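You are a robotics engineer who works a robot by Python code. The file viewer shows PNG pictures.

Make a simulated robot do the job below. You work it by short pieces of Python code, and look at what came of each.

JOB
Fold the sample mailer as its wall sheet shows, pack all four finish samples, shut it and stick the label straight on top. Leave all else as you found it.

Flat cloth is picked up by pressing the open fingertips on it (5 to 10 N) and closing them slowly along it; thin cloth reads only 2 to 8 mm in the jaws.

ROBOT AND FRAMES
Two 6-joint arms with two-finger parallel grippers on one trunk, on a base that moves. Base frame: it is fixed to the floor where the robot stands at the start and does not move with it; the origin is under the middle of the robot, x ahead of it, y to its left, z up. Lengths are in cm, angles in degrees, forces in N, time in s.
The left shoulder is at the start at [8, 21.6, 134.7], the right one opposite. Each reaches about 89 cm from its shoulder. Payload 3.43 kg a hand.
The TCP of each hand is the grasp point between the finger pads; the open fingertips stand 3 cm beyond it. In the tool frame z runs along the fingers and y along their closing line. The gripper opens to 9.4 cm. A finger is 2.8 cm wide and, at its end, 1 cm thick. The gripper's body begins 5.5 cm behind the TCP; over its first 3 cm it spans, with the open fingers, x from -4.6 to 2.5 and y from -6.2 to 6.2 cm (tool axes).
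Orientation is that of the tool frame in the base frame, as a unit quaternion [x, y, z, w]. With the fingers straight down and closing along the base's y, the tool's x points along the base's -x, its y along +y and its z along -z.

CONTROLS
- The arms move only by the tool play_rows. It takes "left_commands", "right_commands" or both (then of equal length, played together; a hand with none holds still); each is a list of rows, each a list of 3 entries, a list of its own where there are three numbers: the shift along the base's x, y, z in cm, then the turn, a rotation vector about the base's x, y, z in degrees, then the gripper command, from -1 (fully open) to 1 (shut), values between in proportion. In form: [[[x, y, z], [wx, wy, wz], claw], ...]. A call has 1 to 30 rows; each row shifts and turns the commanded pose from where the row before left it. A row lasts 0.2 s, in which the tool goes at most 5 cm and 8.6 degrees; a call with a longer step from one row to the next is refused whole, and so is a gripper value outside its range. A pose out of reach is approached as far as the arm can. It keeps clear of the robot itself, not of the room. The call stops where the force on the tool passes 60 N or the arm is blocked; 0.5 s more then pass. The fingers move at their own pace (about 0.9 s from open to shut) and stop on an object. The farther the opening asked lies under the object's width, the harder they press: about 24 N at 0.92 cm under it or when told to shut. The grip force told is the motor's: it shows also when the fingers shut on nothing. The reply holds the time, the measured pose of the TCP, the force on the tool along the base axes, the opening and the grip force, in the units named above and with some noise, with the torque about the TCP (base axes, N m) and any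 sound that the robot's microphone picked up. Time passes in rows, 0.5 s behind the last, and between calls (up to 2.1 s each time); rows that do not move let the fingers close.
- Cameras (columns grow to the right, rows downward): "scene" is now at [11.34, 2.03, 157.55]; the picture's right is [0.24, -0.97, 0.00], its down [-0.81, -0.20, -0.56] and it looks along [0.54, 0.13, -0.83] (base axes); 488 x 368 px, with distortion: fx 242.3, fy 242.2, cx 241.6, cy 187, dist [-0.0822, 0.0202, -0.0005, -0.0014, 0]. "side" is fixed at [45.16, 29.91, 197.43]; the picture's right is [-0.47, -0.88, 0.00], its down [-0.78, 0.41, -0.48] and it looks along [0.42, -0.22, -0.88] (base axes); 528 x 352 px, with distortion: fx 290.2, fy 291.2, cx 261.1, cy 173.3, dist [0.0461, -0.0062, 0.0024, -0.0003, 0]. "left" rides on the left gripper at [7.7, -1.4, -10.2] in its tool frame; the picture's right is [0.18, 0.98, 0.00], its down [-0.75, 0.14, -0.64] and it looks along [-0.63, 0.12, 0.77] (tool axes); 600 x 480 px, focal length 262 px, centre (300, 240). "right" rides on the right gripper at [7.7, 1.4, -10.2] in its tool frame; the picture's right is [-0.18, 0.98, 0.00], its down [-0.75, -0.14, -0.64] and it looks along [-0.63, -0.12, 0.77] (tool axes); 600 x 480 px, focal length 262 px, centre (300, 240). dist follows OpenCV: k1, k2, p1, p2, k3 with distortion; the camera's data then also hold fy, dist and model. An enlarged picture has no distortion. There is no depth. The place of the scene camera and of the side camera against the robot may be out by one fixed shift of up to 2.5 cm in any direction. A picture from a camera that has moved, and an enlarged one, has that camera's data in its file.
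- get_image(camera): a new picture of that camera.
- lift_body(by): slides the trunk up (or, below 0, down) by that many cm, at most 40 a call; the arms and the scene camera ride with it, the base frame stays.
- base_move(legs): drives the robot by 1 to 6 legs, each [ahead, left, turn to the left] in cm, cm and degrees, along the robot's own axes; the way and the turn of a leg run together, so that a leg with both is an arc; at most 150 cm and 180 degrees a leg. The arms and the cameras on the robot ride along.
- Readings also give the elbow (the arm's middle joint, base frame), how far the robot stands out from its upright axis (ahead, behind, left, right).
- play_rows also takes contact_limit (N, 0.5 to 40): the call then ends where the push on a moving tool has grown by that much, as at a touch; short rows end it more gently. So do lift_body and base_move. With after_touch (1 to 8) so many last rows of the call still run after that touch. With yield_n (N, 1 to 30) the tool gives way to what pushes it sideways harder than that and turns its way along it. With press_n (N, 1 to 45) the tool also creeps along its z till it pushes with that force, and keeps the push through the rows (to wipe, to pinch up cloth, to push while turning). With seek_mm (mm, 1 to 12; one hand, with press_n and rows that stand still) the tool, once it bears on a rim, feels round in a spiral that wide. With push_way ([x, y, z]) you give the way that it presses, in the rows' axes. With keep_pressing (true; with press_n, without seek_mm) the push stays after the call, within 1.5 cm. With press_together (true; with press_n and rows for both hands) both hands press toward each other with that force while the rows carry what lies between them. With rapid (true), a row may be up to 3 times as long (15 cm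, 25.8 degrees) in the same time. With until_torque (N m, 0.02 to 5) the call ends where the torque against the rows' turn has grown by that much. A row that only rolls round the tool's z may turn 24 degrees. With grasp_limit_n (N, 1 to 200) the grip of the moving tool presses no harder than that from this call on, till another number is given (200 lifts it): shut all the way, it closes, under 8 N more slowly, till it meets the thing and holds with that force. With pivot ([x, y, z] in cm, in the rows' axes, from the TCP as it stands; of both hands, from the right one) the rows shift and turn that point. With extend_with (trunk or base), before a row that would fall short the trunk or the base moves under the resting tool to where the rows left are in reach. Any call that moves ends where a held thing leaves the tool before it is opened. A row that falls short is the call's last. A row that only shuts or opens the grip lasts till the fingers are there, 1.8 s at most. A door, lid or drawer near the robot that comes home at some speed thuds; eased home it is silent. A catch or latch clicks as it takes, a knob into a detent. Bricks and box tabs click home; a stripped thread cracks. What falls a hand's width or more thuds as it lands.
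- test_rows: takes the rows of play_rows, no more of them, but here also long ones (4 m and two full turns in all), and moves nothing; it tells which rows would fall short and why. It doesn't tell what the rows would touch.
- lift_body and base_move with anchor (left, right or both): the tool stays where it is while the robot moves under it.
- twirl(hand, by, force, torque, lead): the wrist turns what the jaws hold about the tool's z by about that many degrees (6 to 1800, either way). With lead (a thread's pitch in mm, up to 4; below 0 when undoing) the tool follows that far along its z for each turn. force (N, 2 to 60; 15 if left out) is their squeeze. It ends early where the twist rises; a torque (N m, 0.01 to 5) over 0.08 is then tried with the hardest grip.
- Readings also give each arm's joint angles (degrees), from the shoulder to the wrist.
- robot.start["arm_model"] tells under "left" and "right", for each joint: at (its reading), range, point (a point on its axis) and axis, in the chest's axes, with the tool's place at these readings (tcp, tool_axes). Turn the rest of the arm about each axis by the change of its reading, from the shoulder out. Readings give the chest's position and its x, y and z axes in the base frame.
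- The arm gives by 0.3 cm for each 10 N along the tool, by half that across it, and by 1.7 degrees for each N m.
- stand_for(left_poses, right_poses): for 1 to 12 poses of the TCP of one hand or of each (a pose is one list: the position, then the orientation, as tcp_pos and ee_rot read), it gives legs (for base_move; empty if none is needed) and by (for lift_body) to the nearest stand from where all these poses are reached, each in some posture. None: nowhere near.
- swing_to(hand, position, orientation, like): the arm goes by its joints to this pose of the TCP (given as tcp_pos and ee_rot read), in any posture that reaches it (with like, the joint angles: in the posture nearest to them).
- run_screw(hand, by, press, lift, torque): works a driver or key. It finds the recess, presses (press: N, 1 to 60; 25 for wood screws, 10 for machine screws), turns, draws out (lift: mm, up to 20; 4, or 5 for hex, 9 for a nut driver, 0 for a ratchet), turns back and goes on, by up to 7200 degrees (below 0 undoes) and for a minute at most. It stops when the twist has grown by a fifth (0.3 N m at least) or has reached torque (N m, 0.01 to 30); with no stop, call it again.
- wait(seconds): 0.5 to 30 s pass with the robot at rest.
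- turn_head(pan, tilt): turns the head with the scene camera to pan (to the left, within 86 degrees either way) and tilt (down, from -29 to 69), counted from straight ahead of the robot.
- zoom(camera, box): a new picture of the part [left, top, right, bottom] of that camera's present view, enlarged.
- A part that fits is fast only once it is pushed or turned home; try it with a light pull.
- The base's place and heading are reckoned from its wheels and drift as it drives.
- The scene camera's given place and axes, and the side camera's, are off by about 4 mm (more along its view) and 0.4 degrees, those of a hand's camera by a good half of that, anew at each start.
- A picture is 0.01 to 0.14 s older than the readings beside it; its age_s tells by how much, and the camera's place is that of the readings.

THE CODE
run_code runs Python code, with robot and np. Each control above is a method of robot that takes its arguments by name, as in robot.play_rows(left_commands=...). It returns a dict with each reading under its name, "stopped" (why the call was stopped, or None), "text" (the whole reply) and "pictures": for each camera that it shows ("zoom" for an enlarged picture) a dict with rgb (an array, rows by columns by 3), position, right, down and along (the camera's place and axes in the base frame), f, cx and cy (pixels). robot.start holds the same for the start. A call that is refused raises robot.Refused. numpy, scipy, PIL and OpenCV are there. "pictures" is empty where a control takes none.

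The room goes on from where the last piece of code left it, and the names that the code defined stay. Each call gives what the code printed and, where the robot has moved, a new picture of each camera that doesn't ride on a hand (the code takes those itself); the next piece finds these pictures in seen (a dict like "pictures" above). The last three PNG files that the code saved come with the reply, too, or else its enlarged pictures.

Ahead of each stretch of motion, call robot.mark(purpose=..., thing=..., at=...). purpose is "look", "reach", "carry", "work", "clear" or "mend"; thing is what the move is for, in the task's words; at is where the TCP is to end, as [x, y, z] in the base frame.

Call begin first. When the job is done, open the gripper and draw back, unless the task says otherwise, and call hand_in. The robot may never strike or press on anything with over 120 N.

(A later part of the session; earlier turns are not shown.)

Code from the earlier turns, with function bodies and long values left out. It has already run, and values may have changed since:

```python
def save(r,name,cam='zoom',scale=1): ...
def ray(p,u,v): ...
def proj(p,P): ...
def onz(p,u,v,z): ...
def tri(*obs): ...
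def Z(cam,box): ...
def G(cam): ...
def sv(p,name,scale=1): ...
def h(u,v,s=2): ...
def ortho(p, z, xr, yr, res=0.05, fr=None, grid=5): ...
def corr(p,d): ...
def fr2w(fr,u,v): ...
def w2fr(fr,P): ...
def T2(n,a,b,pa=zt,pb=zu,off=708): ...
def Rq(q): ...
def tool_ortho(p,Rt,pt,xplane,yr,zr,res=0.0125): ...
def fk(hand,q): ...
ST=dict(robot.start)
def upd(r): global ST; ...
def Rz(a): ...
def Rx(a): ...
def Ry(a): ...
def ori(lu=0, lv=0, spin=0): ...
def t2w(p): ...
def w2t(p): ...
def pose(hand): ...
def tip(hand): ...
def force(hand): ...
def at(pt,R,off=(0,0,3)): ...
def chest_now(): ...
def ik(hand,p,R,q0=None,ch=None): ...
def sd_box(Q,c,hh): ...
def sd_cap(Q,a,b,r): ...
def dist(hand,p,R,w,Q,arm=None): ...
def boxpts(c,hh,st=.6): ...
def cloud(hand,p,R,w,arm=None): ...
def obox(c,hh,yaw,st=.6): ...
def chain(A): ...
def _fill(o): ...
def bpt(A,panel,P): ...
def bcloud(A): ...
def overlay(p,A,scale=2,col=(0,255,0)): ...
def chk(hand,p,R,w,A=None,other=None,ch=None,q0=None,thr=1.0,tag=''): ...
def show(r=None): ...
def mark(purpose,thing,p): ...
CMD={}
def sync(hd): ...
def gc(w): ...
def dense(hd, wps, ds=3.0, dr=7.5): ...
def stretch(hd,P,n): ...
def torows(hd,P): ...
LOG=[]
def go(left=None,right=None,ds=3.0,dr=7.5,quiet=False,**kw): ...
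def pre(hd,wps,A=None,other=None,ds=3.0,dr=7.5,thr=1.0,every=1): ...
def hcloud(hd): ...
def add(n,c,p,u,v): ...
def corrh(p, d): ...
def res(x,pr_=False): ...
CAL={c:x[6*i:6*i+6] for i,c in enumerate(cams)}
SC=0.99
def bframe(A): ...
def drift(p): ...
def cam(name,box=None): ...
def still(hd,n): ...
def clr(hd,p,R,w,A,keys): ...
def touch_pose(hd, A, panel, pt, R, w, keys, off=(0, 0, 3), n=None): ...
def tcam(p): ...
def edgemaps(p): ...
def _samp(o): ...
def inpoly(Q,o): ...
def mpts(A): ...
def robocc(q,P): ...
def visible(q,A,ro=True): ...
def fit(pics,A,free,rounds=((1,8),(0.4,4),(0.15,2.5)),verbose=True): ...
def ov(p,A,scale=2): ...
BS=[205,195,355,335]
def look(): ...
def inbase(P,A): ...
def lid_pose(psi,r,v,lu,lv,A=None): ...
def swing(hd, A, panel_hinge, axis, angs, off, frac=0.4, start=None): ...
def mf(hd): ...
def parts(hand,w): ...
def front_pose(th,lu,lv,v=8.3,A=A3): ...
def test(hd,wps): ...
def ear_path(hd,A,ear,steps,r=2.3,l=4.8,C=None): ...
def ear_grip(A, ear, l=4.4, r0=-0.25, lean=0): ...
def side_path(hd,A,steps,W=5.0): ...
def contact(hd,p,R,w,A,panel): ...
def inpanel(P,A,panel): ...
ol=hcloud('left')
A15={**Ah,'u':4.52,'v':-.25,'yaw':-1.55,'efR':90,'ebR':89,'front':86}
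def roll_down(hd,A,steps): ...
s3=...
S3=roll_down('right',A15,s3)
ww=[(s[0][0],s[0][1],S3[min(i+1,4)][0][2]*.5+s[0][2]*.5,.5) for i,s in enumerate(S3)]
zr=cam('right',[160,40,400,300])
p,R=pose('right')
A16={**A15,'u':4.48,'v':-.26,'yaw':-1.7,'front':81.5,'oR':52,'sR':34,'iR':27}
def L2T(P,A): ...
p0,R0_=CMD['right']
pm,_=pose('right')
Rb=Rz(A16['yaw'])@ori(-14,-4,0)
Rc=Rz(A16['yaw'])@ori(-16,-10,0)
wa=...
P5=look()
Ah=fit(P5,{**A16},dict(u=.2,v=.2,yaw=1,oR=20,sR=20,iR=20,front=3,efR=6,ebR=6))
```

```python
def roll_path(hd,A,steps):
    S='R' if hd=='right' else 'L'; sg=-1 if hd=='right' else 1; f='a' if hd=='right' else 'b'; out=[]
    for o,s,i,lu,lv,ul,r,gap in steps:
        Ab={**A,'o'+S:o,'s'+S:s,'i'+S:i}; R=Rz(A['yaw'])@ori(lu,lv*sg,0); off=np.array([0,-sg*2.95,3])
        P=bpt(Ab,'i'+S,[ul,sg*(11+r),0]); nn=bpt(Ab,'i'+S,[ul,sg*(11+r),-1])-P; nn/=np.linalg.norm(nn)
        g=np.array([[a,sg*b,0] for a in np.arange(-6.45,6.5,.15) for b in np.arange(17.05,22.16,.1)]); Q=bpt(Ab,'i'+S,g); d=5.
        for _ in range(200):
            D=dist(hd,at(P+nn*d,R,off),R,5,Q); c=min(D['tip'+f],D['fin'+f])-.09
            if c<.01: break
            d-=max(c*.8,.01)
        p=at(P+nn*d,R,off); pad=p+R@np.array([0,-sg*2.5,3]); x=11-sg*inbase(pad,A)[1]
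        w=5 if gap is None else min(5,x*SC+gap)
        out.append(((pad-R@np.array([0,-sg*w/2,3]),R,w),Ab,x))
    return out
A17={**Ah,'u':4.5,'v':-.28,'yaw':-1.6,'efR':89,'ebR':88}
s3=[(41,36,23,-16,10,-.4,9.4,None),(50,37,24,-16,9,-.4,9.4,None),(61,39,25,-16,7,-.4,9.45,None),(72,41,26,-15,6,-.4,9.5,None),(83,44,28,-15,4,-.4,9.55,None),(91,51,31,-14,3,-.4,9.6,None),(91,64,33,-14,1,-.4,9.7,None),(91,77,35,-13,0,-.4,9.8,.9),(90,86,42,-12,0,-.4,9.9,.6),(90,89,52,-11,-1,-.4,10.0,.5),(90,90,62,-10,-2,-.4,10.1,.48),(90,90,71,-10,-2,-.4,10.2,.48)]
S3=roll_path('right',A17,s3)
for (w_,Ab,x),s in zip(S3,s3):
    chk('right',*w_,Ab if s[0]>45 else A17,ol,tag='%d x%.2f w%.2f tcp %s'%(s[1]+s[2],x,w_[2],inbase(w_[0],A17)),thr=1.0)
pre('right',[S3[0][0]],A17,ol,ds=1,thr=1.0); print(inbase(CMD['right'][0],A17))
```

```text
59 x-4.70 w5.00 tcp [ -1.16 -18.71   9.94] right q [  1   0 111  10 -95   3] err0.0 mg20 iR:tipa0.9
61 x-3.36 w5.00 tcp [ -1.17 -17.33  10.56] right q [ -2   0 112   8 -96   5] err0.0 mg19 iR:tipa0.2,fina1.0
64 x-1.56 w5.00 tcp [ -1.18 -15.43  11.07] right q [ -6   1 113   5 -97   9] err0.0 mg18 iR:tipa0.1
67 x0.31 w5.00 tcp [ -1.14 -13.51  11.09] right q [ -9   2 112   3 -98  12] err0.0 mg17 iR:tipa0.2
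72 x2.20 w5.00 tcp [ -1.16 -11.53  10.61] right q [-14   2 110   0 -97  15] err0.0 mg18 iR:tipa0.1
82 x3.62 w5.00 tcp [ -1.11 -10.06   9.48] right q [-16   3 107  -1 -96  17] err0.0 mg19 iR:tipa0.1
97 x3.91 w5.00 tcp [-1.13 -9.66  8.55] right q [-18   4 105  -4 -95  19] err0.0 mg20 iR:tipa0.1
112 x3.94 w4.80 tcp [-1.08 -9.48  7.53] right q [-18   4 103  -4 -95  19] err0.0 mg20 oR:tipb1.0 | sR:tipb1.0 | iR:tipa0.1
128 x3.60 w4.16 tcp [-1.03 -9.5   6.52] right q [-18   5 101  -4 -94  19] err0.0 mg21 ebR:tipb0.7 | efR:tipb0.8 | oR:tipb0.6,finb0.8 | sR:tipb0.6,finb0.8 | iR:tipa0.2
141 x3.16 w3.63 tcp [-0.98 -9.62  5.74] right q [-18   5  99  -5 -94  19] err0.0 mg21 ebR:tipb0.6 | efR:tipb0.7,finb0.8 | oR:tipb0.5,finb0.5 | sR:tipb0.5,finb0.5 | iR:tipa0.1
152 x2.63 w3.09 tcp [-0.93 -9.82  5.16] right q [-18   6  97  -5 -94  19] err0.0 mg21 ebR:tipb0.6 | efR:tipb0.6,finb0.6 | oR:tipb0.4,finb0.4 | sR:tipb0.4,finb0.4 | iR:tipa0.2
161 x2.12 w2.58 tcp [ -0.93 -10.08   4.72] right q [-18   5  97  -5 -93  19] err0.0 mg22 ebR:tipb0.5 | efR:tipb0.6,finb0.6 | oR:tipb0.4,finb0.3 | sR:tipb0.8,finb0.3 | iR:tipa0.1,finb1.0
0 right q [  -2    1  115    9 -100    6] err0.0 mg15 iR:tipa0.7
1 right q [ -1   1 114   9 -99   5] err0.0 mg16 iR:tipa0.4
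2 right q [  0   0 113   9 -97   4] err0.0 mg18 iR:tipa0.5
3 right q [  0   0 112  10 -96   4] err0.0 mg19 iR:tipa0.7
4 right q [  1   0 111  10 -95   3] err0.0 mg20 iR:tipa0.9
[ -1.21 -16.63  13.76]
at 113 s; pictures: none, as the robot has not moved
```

```python
p0,R0_=CMD['right']
ww=[(p0+[0,-1.5,-1.0],S3[0][0][1],5,1.8),(*S3[0][0],1.8)]+[(*s[0],1.9) for s in S3[1:6]]+[(*s[0],1.1) for s in S3[6:8]]+[(*s[0],.55) for s in S3[8:]]
mark('mend','sample mailer',S3[-1][0][0])
r=go(right=ww+[ww[-1]]*2); print(mf('left'),mf('right'))
P5=look(); zr=cam('right',[160,40,400,300]); Ah=fit([P5[0],P5[1],P5[3],zr],{**A17,'oR':90,'sR':88,'iR':70,'front':86},dict(u=.2,v=.2,yaw=1,oR=8,sR=30,iR=30,front=4))
sv(ov(P5[0],Ah),'a.png'); sv(ov(P5[3],Ah,1.5),'b.png'); sv(zr,'c.png',1.5)
```

```text
left tcp [ 6.74  7.93 77.11] tip [ 7.57  8.21 74.24] lean [-16.1  -5.7] F [ 0.35 -1.11 21.6 ] T [-0.24 -0.06  0.35] w 0.69 g 23.7 q [-22.1, 9.5, 0.0, 88.0, -11.1, -84.8, 40.4]
right tcp [  3.36 -10.08  79.6 ] tip [  3.89 -10.23  76.65] lean [-10.1   2.7] F [-3.31  0.8  24.1 ] T [-0.18  0.26 -0.08] w 2.69 g 2.6 q [-18.3, 6.0, 0.0, 97.7, -5.6, -95.2, 18.9]
chest [-45.63   0.18 131.27] t 117.7
>> right joints allow a turn about the tool's z of: [150.0, -190.0]
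right meas-cmd [0.06 0.14 1.14] [-0.45 -0.12  0.03]
[-0.1  -0.51 21.66] [-2.84  0.44 22.91]
{'u': 4.38, 'v': -0.32, 'yaw': -1.79, 'back': 88.5, 'tilt': 0, 'lid': -3, 'dfL': 9.29, 'dz': 0, 'ebL': 113, 'front': 84.2, 'efL': 88.57, 'efR': 89, 'ebR': 88, 'oR': 90.99, 'sR': 94.14, 'iR': 53.17} cost 0.43
at 118 s; pictures: scene, side, a.png, b.png, c.png
```

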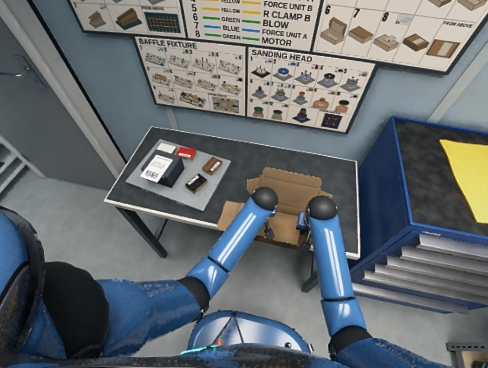

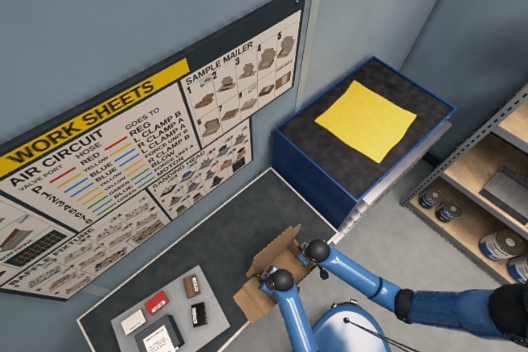

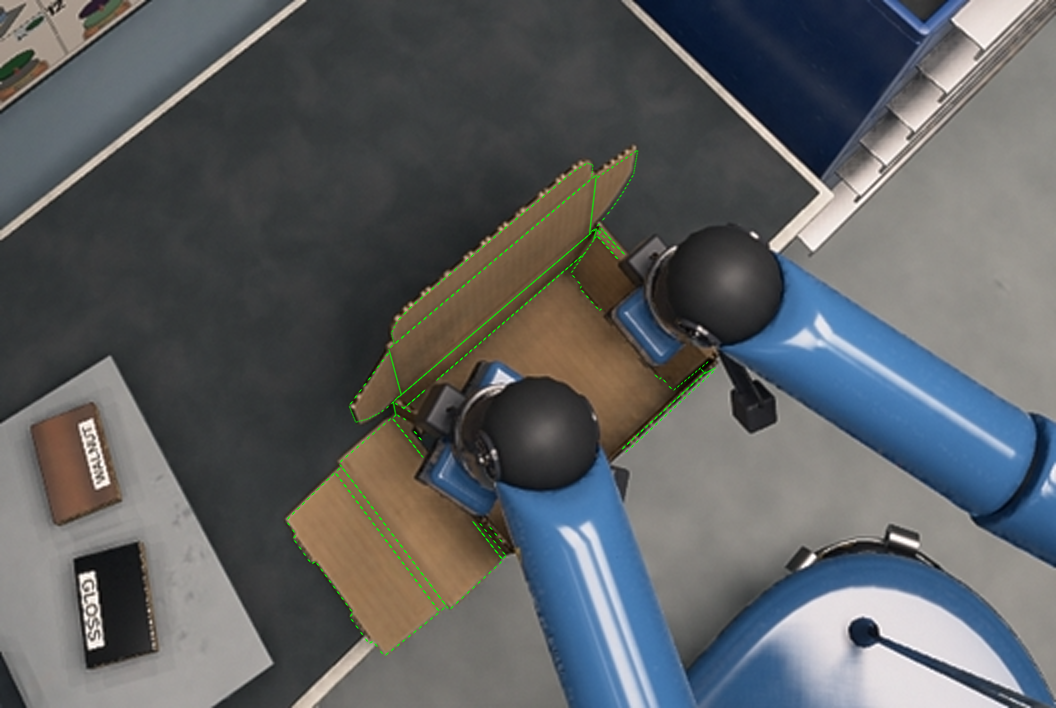

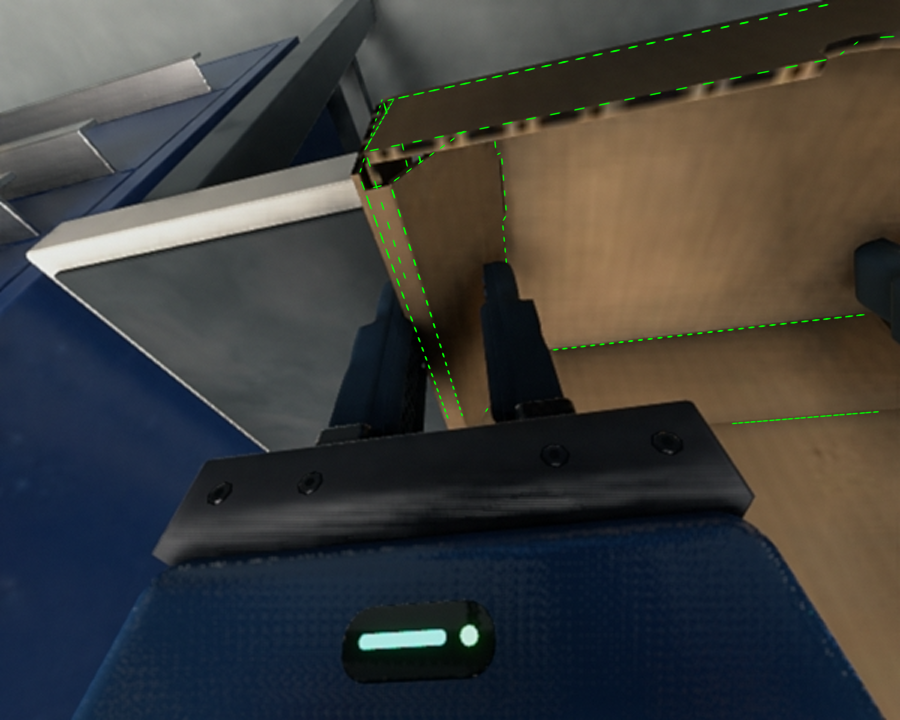

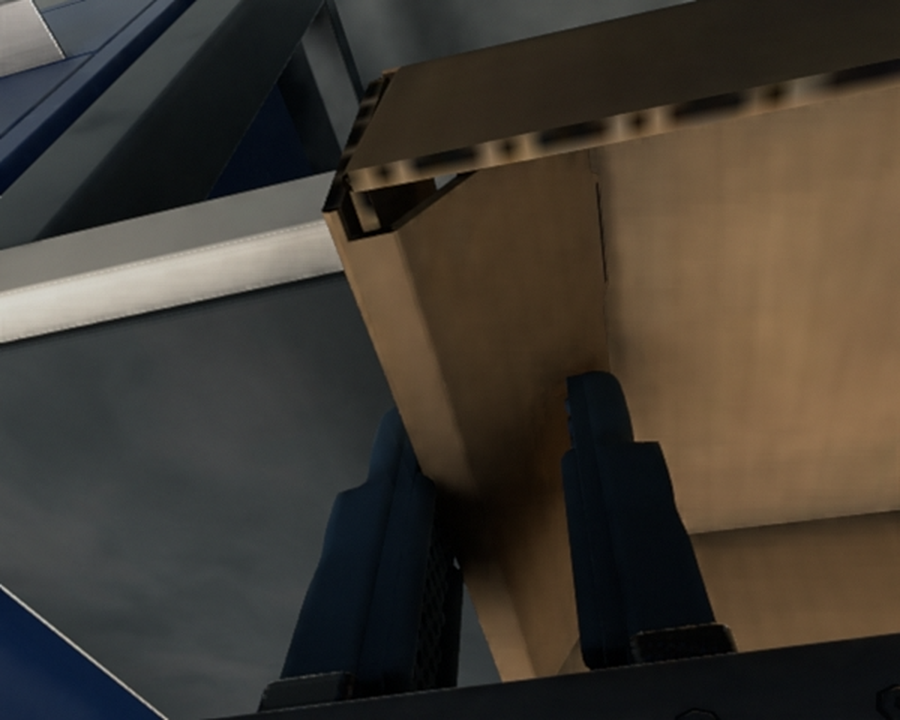

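```python
A18={**A17,'u':4.45,'v':-.28,'yaw':-1.7,'oR':90,'sR':90,'iR':88,'front':86}
pm,Rm_=pose('right'); print(inbase(pm,A18),inbase(tip('right'),A18))
R1=Rz(A18['yaw'])@ori(-8,1,0); R2=Rz(A18['yaw'])@ori(-6,0,0)
def tp_(x,z,R): return at(L2T([-.45,-(11-x),z],A18),R)
ww=[(tp_(1.15,3.1,R1),R1,2.6,.7),(tp_(.97,3.1,R1),R1,2.1),(tp_(.75,3.1,R2),R2,1.6),(tp_(.52,3.1,R2),R2,1.15),(tp_(.36,3.1,R2),R2,.7),(tp_(.33,3.1,R2),R2,.2)]
for w_ in ww: chk('right',w_[0],w_[1],max(w_[2],.9),{**A18,'iR':90},ol,thr=.3)
mark('work','sample mailer',ww[-1][0])
r=go(right=ww+[ww[-1]]*3); print(mf('left'),mf('right'))
P5=look(); zr=cam('right',[160,40,400,300]); Ah=fit([P5[0],P5[1],P5[3],zr],{**A18},dict(u=.2,v=.2,yaw=1,oR=5,sR=25,iR=25,front=4))
sv(ov(P5[0],Ah),'a.png'); sv(ov(P5[3],Ah,1.5),'b.png'); sv(zr,'c.png',1.5)
```

```text
[-0.81 -9.93  5.87] [ -0.27 -10.06   2.89]
 right q [-17   7  97  -3 -97  18] err0.0 mg18 ebR:tipb0.3 | oR:tipb0.1,finb0.3 | sR:tipb0.1,finb0.3
 right q [-17   7  97  -3 -97  18] err0.0 mg18 ebR:tipb0.2 | oR:tipb0.0,finb0.2 | sR:tipb0.0,finb0.2
 right q [-16   8  96  -2 -99  17] err0.0 mg16 ebR:tipb0.2 | efR:tipb0.3 | oR:tipb0.1,finb0.3 | sR:tipb0.1,finb0.3
 right q [-16   8  96  -2 -99  17] err0.0 mg16 ebR:tipb0.2 | efR:tipb0.3 | oR:tipb0.1,finb0.3 | sR:tipb0.1,finb0.3
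 right q [-15   8  96  -2 -99  17] err0.0 mg16 ebR:tipb0.2 | oR:tipb0.1,finb0.3 | sR:tipa0.2,tipb0.1,finb0.3 | iR:tipa0.2
 right q [-15   8  96  -2 -99  17] err0.0 mg16 ebR:tipb0.3 | oR:tipb0.1,finb0.3 | sR:tipa0.1,fina0.3,tipb0.1,finb0.3 | iR:tipa0.1,fina0.3
left tcp [ 6.75  7.93 77.12] tip [ 7.57  8.22 74.25] lean [-16.   -5.8] F [-4.12 -0.04 23.2 ] T [-0.21 -0.03  0.33] w 0.69 g 24.2 q [-22.2, 9.4, 0.0, 88.3, -11.2, -85.1, 40.4]
right tcp [  3.45 -10.67  79.92] tip [  3.77 -10.64  76.94] lean [-6.2 -0.7] F [0.63 3.04 0.3 ] T [ 0.47  0.03 -0.17] w 1.55 g 20.0 q [-15.4, 7.2, 0.0, 97.5, -1.1, -98.8, 17.2]
chest [-45.29   0.15 131.18] t 120.2
>> right joints allow a turn about the tool's z of: [150.0, -180.0]
right meas-cmd [0.07 0.15 0.08] [ 0.87 -0.23 -0.28]
[-3.57 -0.11 24.41] [0.12 2.03 0.32]
{'u': 4.42, 'v': -0.34, 'yaw': -2.02, 'back': 88.5, 'tilt': 0, 'lid': -3, 'dfL': 9.29, 'dz': 0, 'ebL': 113, 'front': 83.96, 'efL': 88.57, 'efR': 89, 'ebR': 88, 'oR': 89.3, 'sR': 106.46, 'iR': 87.88} cost 0.47
at 120 s; pictures: scene, side, a.png, b.png, c.png
```

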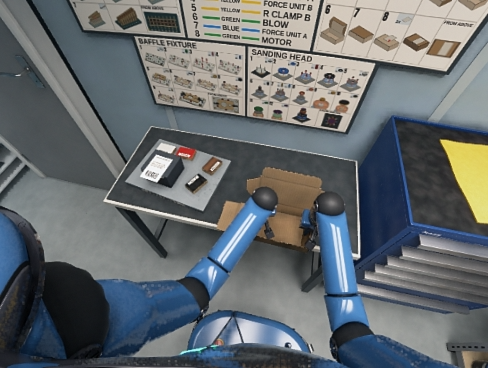

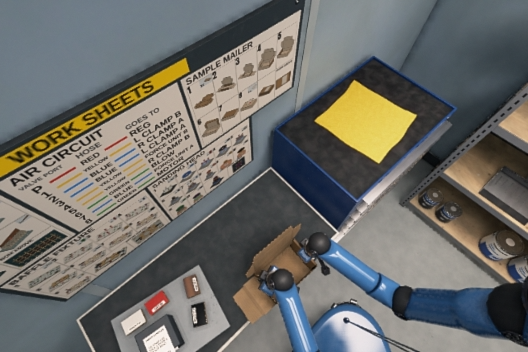

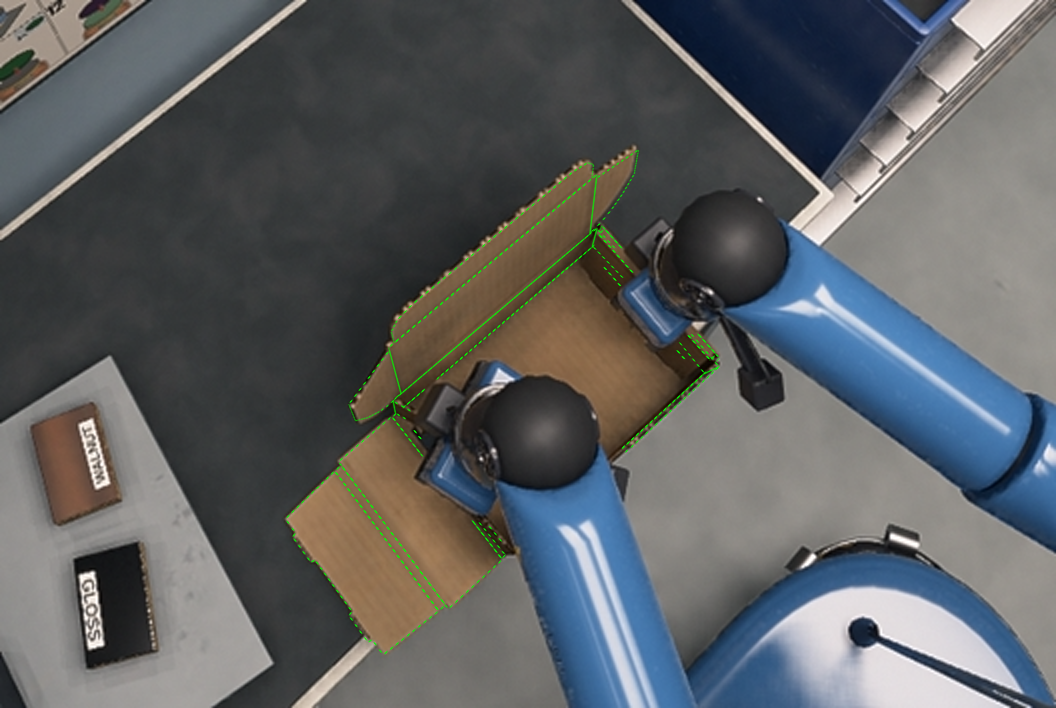

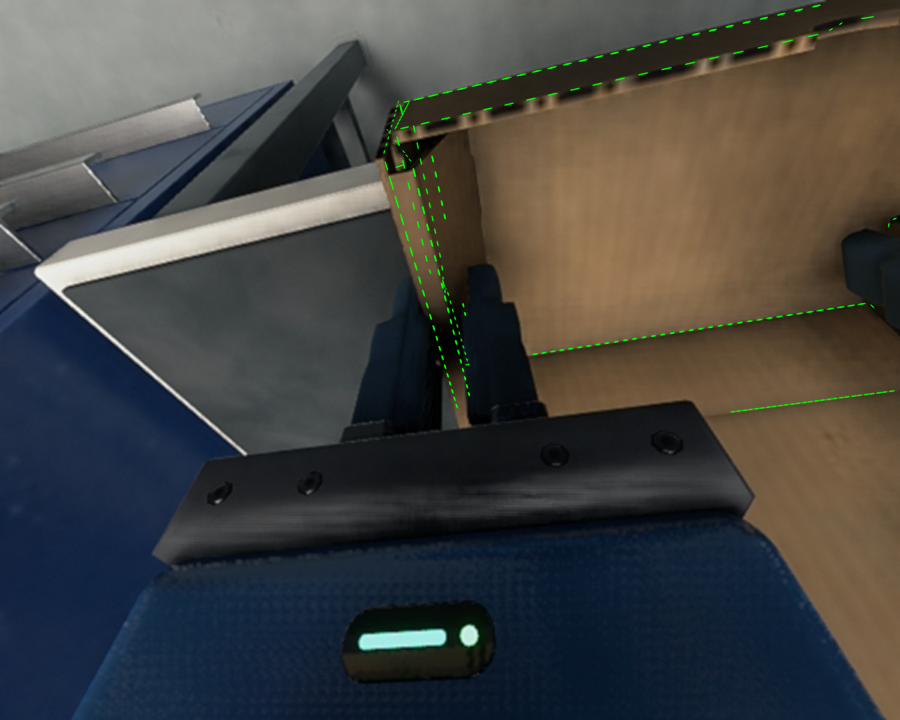

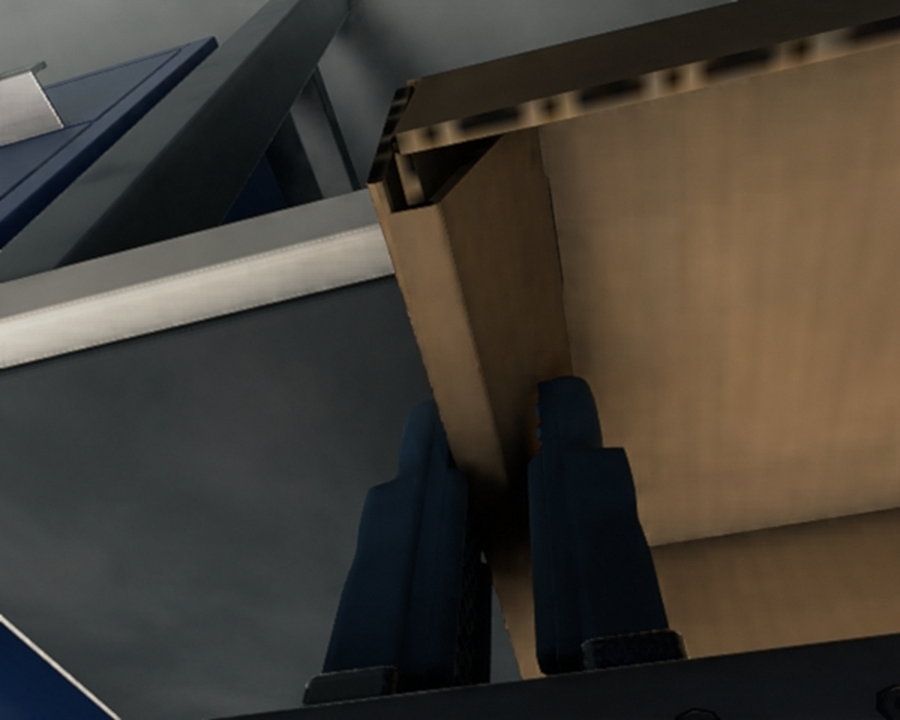

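```python
A18={**A18,'u':4.43,'v':-.3,'yaw':-1.85}
def padp(hd,A,x,z,lv,w,lu=-6,ul=-.45):
    sg=-1 if hd=='right' else 1; R=Rz(A['yaw'])@ori(lu,lv*sg,0)
    return (at(L2T([ul,sg*(11-x),z],A),R,(0,-sg*w/2,3)),R,w)
p0,R0_=CMD['right']
ww=[(p0,R0_,3.4)]*3+[(*padp('right',A18,2.05,1.2,-2,3.4),1.0),(*padp('right',A18,1.5,1.25,-4,3.4),.3),(*padp('right',A18,1.05,1.35,-5,3.4),.25),(*padp('right',A18,.75,1.4,-6,3.4),.2)]
for w_,i in zip(ww[3:],(75,80,86,90)): chk('right',w_[0],w_[1],w_[2],{**A18,'iR':i},ol,thr=1.0)
mark('work','sample mailer',ww[-1][0])
r=go(right=ww+[ww[-1]]*2); print(mf('left'),mf('right'))
P5=look(); zr=cam('right',[160,40,400,300]); Ah=fit([P5[0],P5[1],P5[3],zr],{**A18,'iR':85},dict(u=.2,v=.2,yaw=1,oR=4,sR=10,iR=10,front=4))
sv(ov(P5[0],Ah),'a.png'); sv(ov(P5[3],Ah,1.5),'b.png'); sv(zr,'c.png',1.5)
```

```text
right q [-17   7  94  -4 -96  18] err0.0 mg19 iR:tipa0.3
 right q [-17   7  94  -6 -97  18] err0.0 mg18 iR:tipa0.1,fina0.7
 right q [-17   7  94  -7 -98  18] err0.0 mg17 ebR:tipa0.9 | efR:tipa0.8 | sR:fina0.7 | iR:tipa0.1,fina0.5
 right q [-17   7  94  -8 -98  18] err0.0 mg17 ebR:tipa0.6 | efR:tipa0.5,fina0.8 | oR:tipa0.7 | sR:fina0.5 | iR:tipa0.1,fina0.4
left tcp [ 6.76  7.92 77.12] tip [ 7.58  8.21 74.25] lean [-16.   -5.8] F [-3.5  -1.73 24.6 ] T [-0.19 -0.13  0.32] w 0.67 g 24.2 q [-22.2, 9.4, 0.0, 88.3, -11.1, -85.1, 40.4]
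right tcp [  3.21 -11.4   78.32] tip [  3.51 -11.7   75.35] lean [-5.7  5.6] F [ 1.53 10.22 -1.4 ] T [ 0.32 -0.   -0.11] w 3.62 g 4.9 q [-17.4, 7.6, 0.0, 94.0, -7.1, -97.8, 18.0]
chest [-45.29   0.35 131.27] t 123.6
>> right joints allow a turn about the tool's z of: [150.0, -190.0]
right meas-cmd [-0.08  0.39 -0.  ] [0.55 0.09 0.09]
[-3.44 -1.64 24.42] [ 0.61 10.55 -1.15]
{'u': 4.38, 'v': -0.28, 'yaw': -2.0, 'back': 88.5, 'tilt': 0, 'lid': -3, 'dfL': 9.29, 'dz': 0, 'ebL': 113, 'front': 86.97, 'efL': 88.57, 'efR': 89, 'ebR': 88, 'oR': 87.64, 'sR': 85.16, 'iR': 84.84} cost 0.43
at 124 s; pictures: scene, side, a.png, b.png, c.png
```

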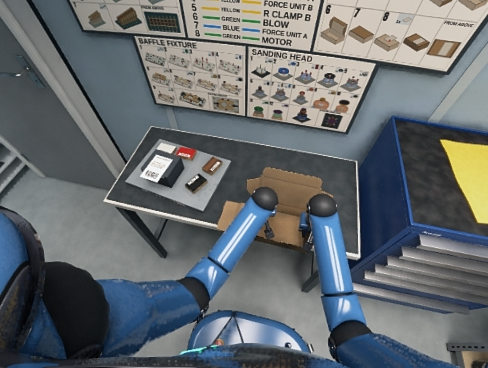

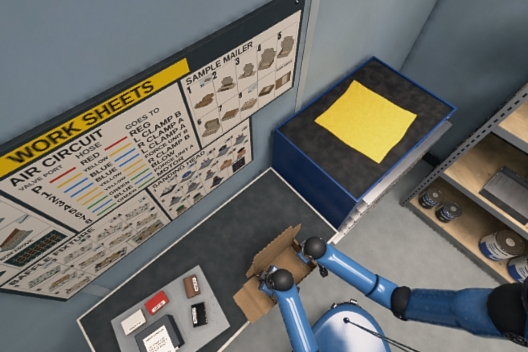

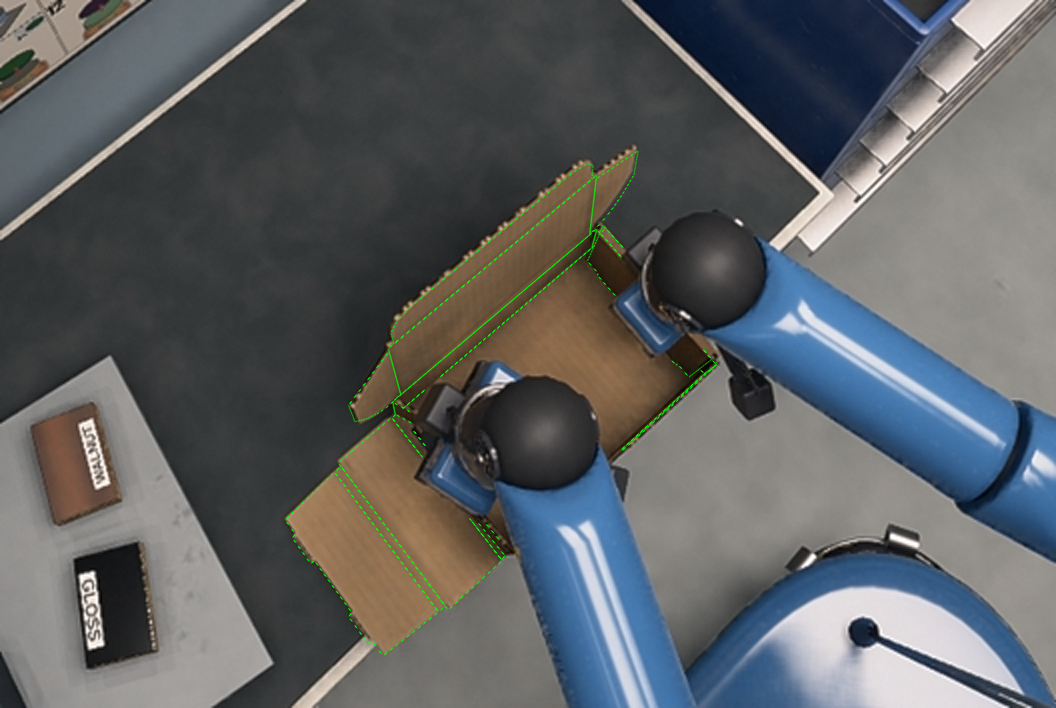

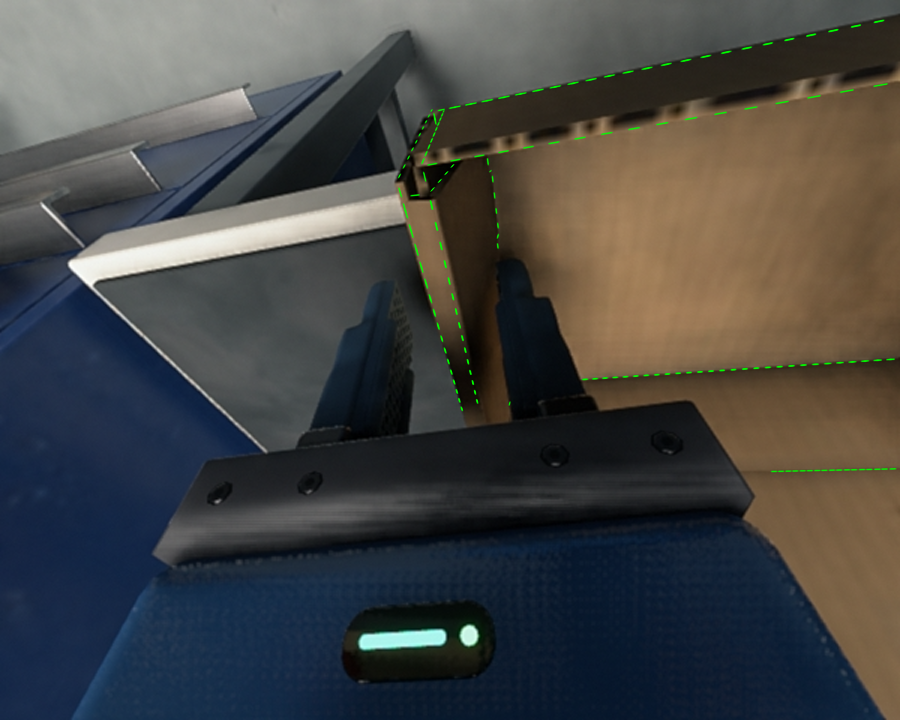

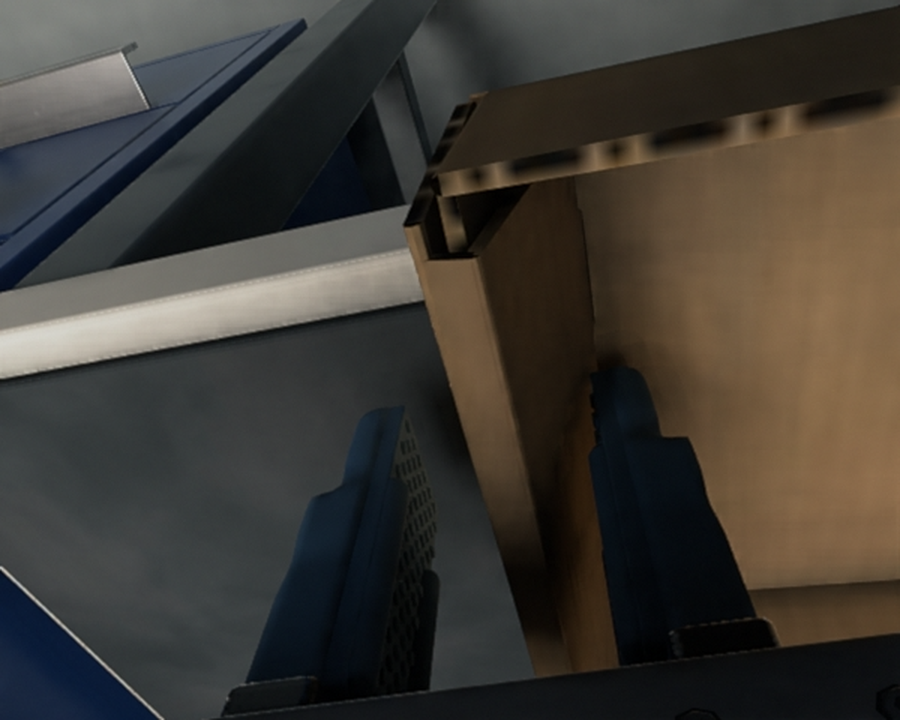

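```python
ww=[(*padp('right',A18,.35,1.55,-6,3.4),.2),(*padp('right',A18,-.05,1.65,-6,3.4),.2)]
mark('work','sample mailer',ww[-1][0])
r=go(right=ww+[ww[-1]]*2,contact_limit=9); 
if 'left_mean force' in r: print(mf('left'),mf('right'))
P5=look(); zr=cam('right',[160,40,400,300]); Ah=fit([P5[0],P5[1],P5[3],zr],{**Ah},dict(u=.2,v=.3,yaw=1.5,oR=4,sR=10,iR=10,front=4))
sv(ov(P5[0],Ah),'a.png'); sv(ov(P5[3],Ah,1.5),'b.png'); sv(zr,'c.png',1.5)
p,R=pose('right'); print(inbase(p+R@np.array([0,ST['right_width']/2,3]),Ah))
```

```text
STOPPED stopped in row 7 (right hand): the force on the tool changed by as much as was asked; the commanded pose now lies on the row's line, as far along as the tool got
left tcp [ 6.92  7.78 77.25] tip [ 7.73  8.07 74.38] lean [-15.8  -5.7] F [-0.25 -1.48  3.4 ] T [-0.01  0.08  0.05] w 0.65 g 24.4 q [-22.4, 9.4, 0.0, 88.6, -11.1, -85.4, 40.6]
right tcp [  3.36 -12.19  78.32] tip [  3.66 -12.48  75.35] lean [-5.8  5.5] F [-0.21  1.28  0.1 ] T [ 0.03 -0.03 -0.02] w 3.47 g 0.8 q [-16.3, 7.2, 0.0, 94.7, -7.0, -97.9, 16.8]
chest [-45.12   0.19 131.36] t 125.6
>> right joints allow a turn about the tool's z of: [150.0, -180.0]
>> stopped in row 7 (right hand): the force on the tool changed by as much as was asked; the commanded pose now lies on the row's line, as far along as the tool got
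right meas-cmd [0. 0. 0.] [0. 0. 0.]
{'u': 4.53, 'v': -0.54, 'yaw': -2.07, 'back': 88.5, 'tilt': 0, 'lid': -3, 'dfL': 9.29, 'dz': 0, 'ebL': 113, 'front': 86.81, 'efL': 88.57, 'efR': 89, 'ebR': 88, 'oR': 88.96, 'sR': 94.84, 'iR': 84.81} cost 0.46
[ -0.45 -10.33   1.41]
at 126 s; pictures: scene, side, a.png, b.png, c.png
```

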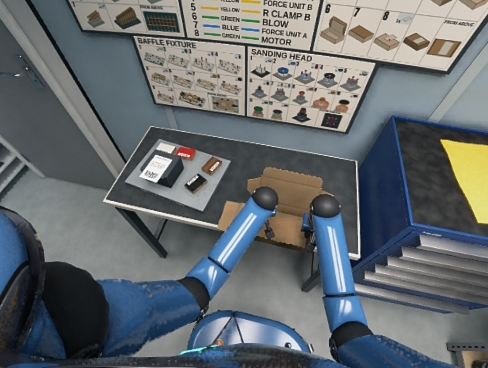

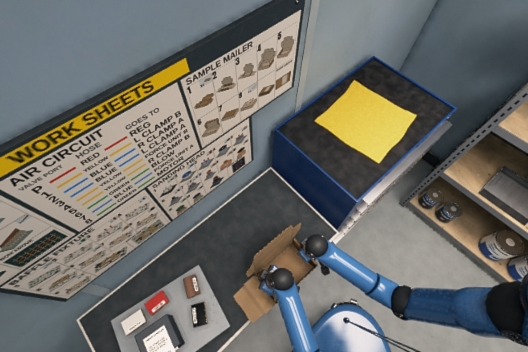

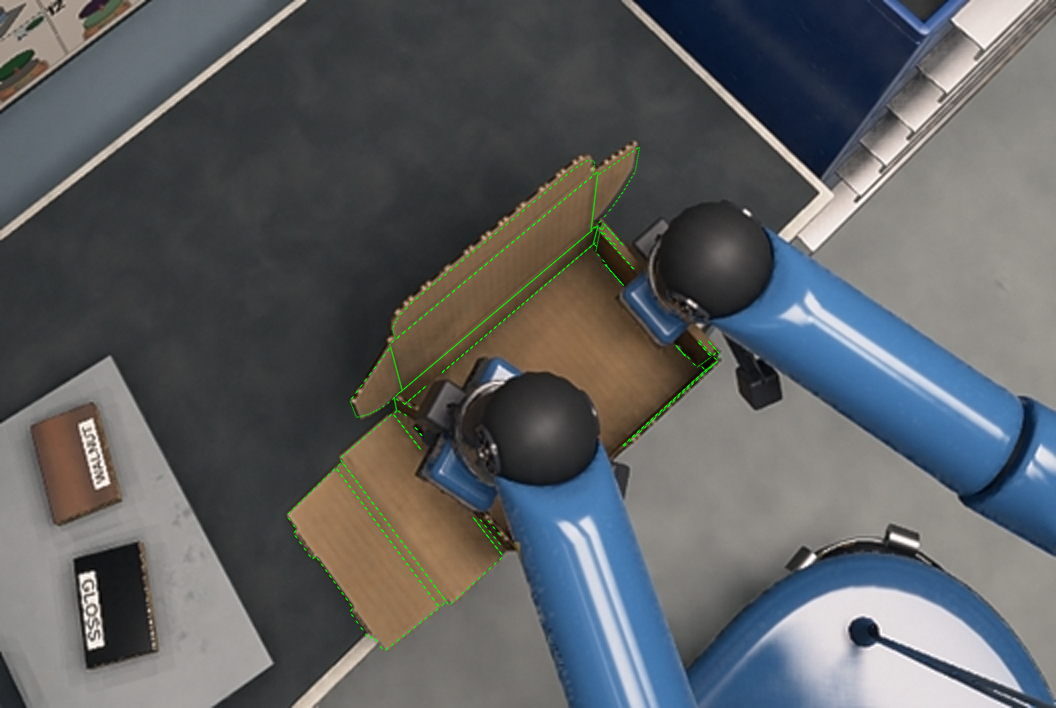

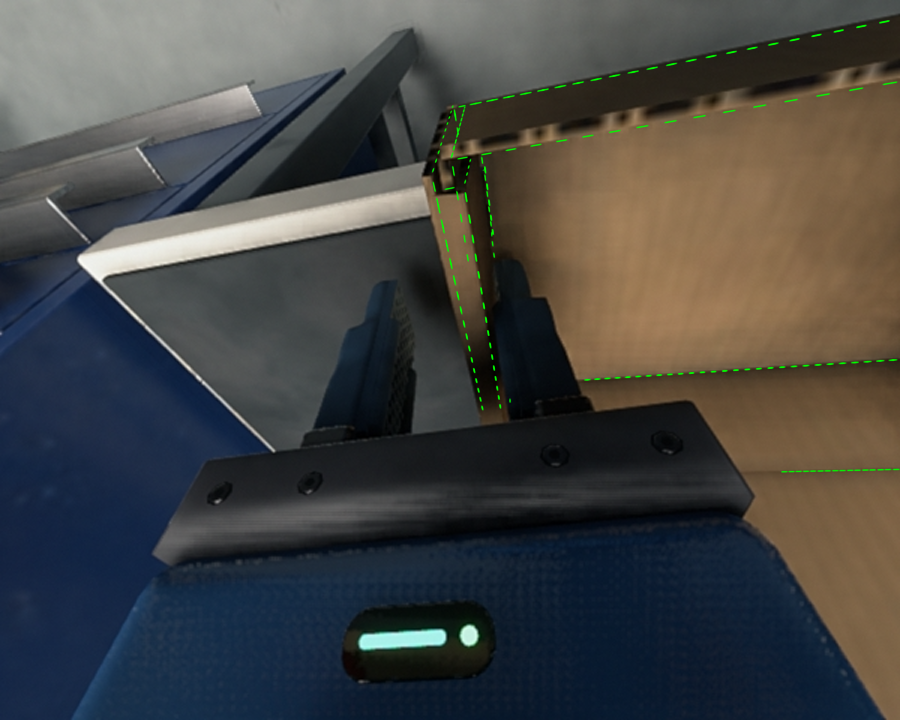

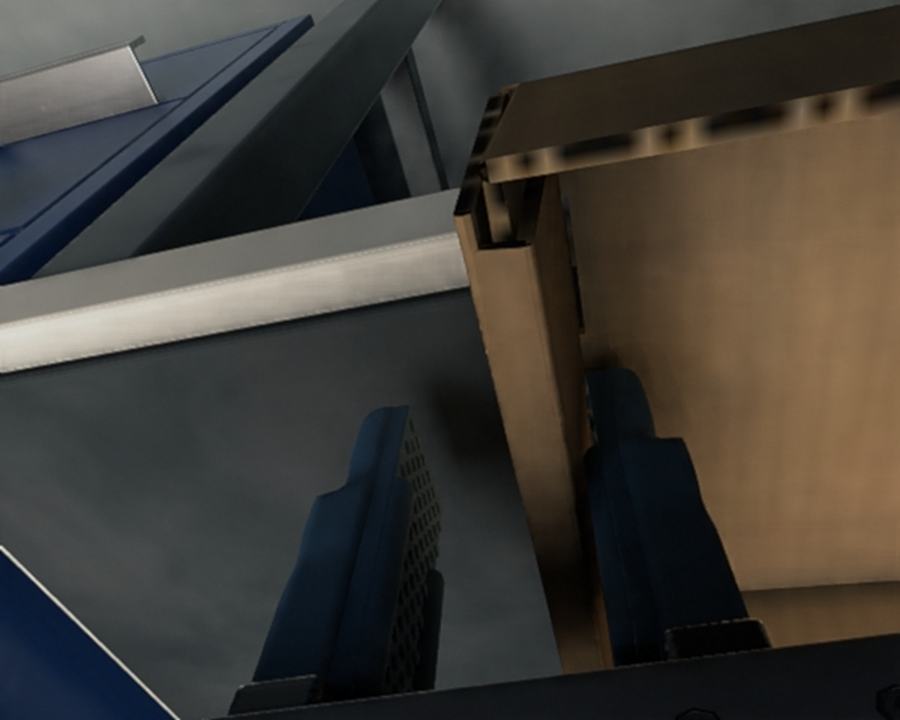

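```python
print(LOG[-1]); print([l for t in LOG for l in t.split('\n') if 'click' in l.lower() or 'sound' in l.lower() or 'hear' in l.lower()])
sv(cam('right',[270,85,370,185]),'a.png',1.5)
q=tcam(P5[0]); c=proj(q,L2T([0,-10.3,2],Ah)[None])[0]; print(c, BS)
G0=G('side'); c0=proj(tcam(drift(corr(G0,CAL['side']))),L2T([0,-10.3,2],Ah)[None])[0]; print(c0)
sv(cam('side',[int(c0[0]-30),int(c0[1]-22),int(c0[0]+30),int(c0[1]+22)]),'b.png',2); sv(cam('left'),'c.png',1.5)
```

```text
clock: 125.6
left_tcp_pos: [60.13, 21.52, 77.25]
left_ee_rot: [-0.273, 0.951, 0.042, 0.139]
left_force: [0.1, -1.5, 3.4]
left_wrist_torque: [-0.03, 0.08, 0.05]
left_width: 0.65
left_grip_force: 24.4
left_joint angles: [-22.4, 9.4, 0.0, 88.6, -11.1, -85.4, 40.6]
left_elbow: [23.78, 23.2, 95.98]
right_tcp_pos: [61.34, 1.27, 78.32]
right_ee_rot: [-0.102, 0.992, -0.041, 0.056]
right_force: [-0.5, 1.2, 0.1]
right_wrist_torque: [0.04, -0.02, -0.02]
right_width: 3.47
right_grip_force: 0.8
right_joint angles: [-16.3, 7.2, 0.0, 94.7, -7.0, -97.9, 16.8]
right_elbow: [31.45, -13.1, 96.22]
right joints allow a turn about the tool's z of: [150.0, -180.0]
trunk travel left (down, up): [-64.4, 19.6]
robot x, y, heading: [11.79, 2.16, 13.7]
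stands out: [55.0, 40.3, 34.9, 33.8]
chest position: [11.31, 1.97, 131.36]
chest axes: [[0.9725, 0.233, 0.0004], [-0.233, 0.9725, 0.0], [-0.0004, 0.0, 1.0]]
head pan, tilt: [13.7, 56.2]
stopped in row 7 (right hand): the force on the tool changed by as much as was asked; the commanded pose now lies on the row's line, as far along as the tool got
[]
[323.43 151.43] [205, 195, 355, 335]
[303.11 254.16]
at 126 s; pictures: a.png, b.png, c.png
```

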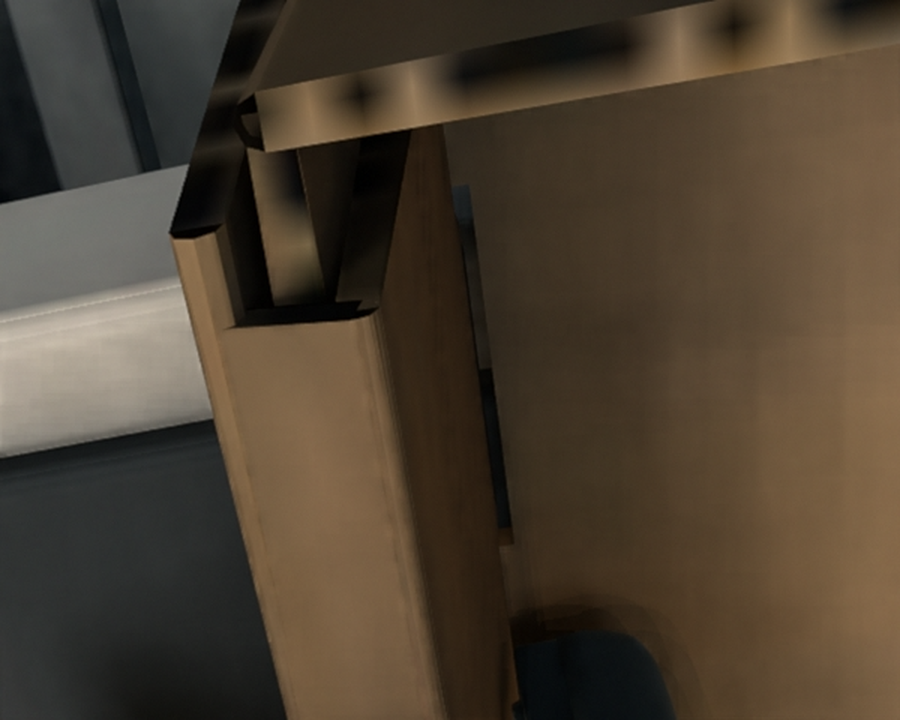

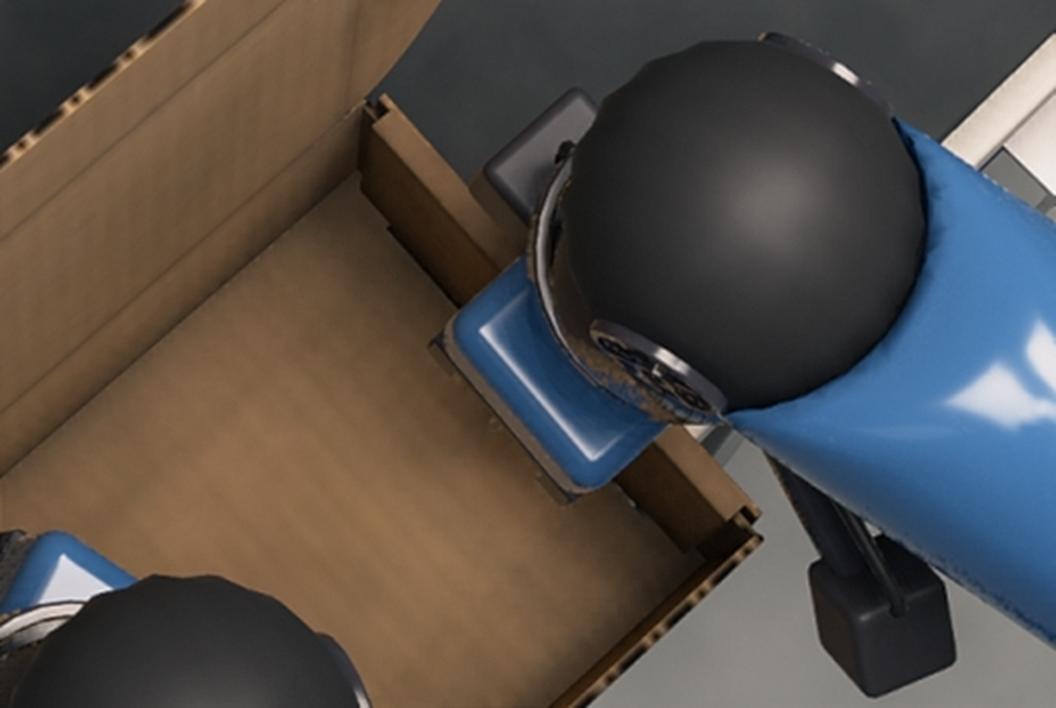

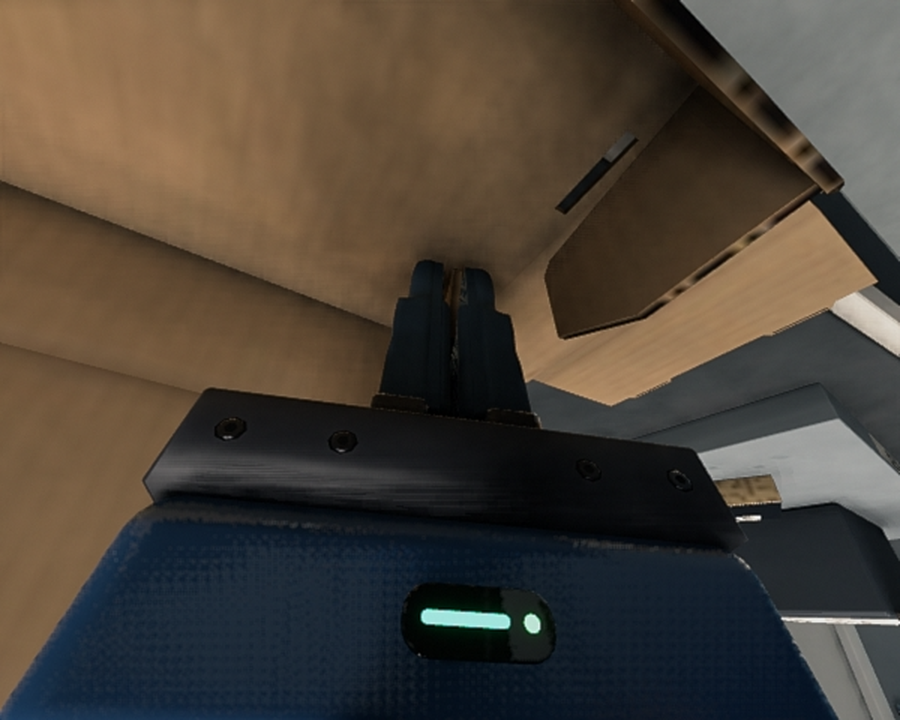

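```python
p0,R0_=pose('right'); sync('right'); y=R0_[:,1]; w0=ST['right_width']
ws=[3.1,2.7,2.3,1.9,1.5,1.2,1.0,1.0]; wp=[3.47,3.3,2.9,2.5,2.1,1.75,1.5,1.45]
ww=[(p0+y*(w0-a)/2,R0_,b) for a,b in zip(wp,ws)]
pe=ww[-1][0]; wd=[(pe-[0,0,1.4],R0_,1.0,.25)]
mark('work','sample mailer',wd[0][0])
r=go(right=ww+wd+[wd[0]]*2); print(mf('left'),mf('right'))
P5=look(); sv(cam('right',[270,85,370,185]),'a.png',1.5); sv(P5[3],'b.png',1.5)
print(inbase(tip('right'),Ah))
```

```text
left tcp [ 6.89  7.79 77.25] tip [ 7.71  8.08 74.38] lean [-15.9  -5.9] F [ 0.66 -3.24  2.3 ] T [ 0.12  0.15 -0.2 ] w 0.65 g 24.2 q [-22.4, 9.4, 0.0, 88.4, -11.3, -85.2, 40.2]
right tcp [  3.52 -11.4   77.47] tip [  3.83 -11.65  74.5 ] lean [-6.   4.9] F [-1.51 -4.99 14.8 ] T [0.32 0.02 0.06] w 1.47 g 12.8 q [-17.2, 7.5, 0.0, 92.6, -6.5, -95.9, 17.9]
chest [-45.22   0.07 131.26] t 129.1
>> right joints allow a turn about the tool's z of: [150.0, -190.0]
>> heard: click, click
right meas-cmd [ 0.12 -0.21  0.64] [ 0.66 -0.2   0.16]
[ 1.05 -2.59  2.14] [-1.21 -6.02 15.06]
[ -0.31 -11.24   0.71]
at 129 s; pictures: scene, side, a.png, b.png
```

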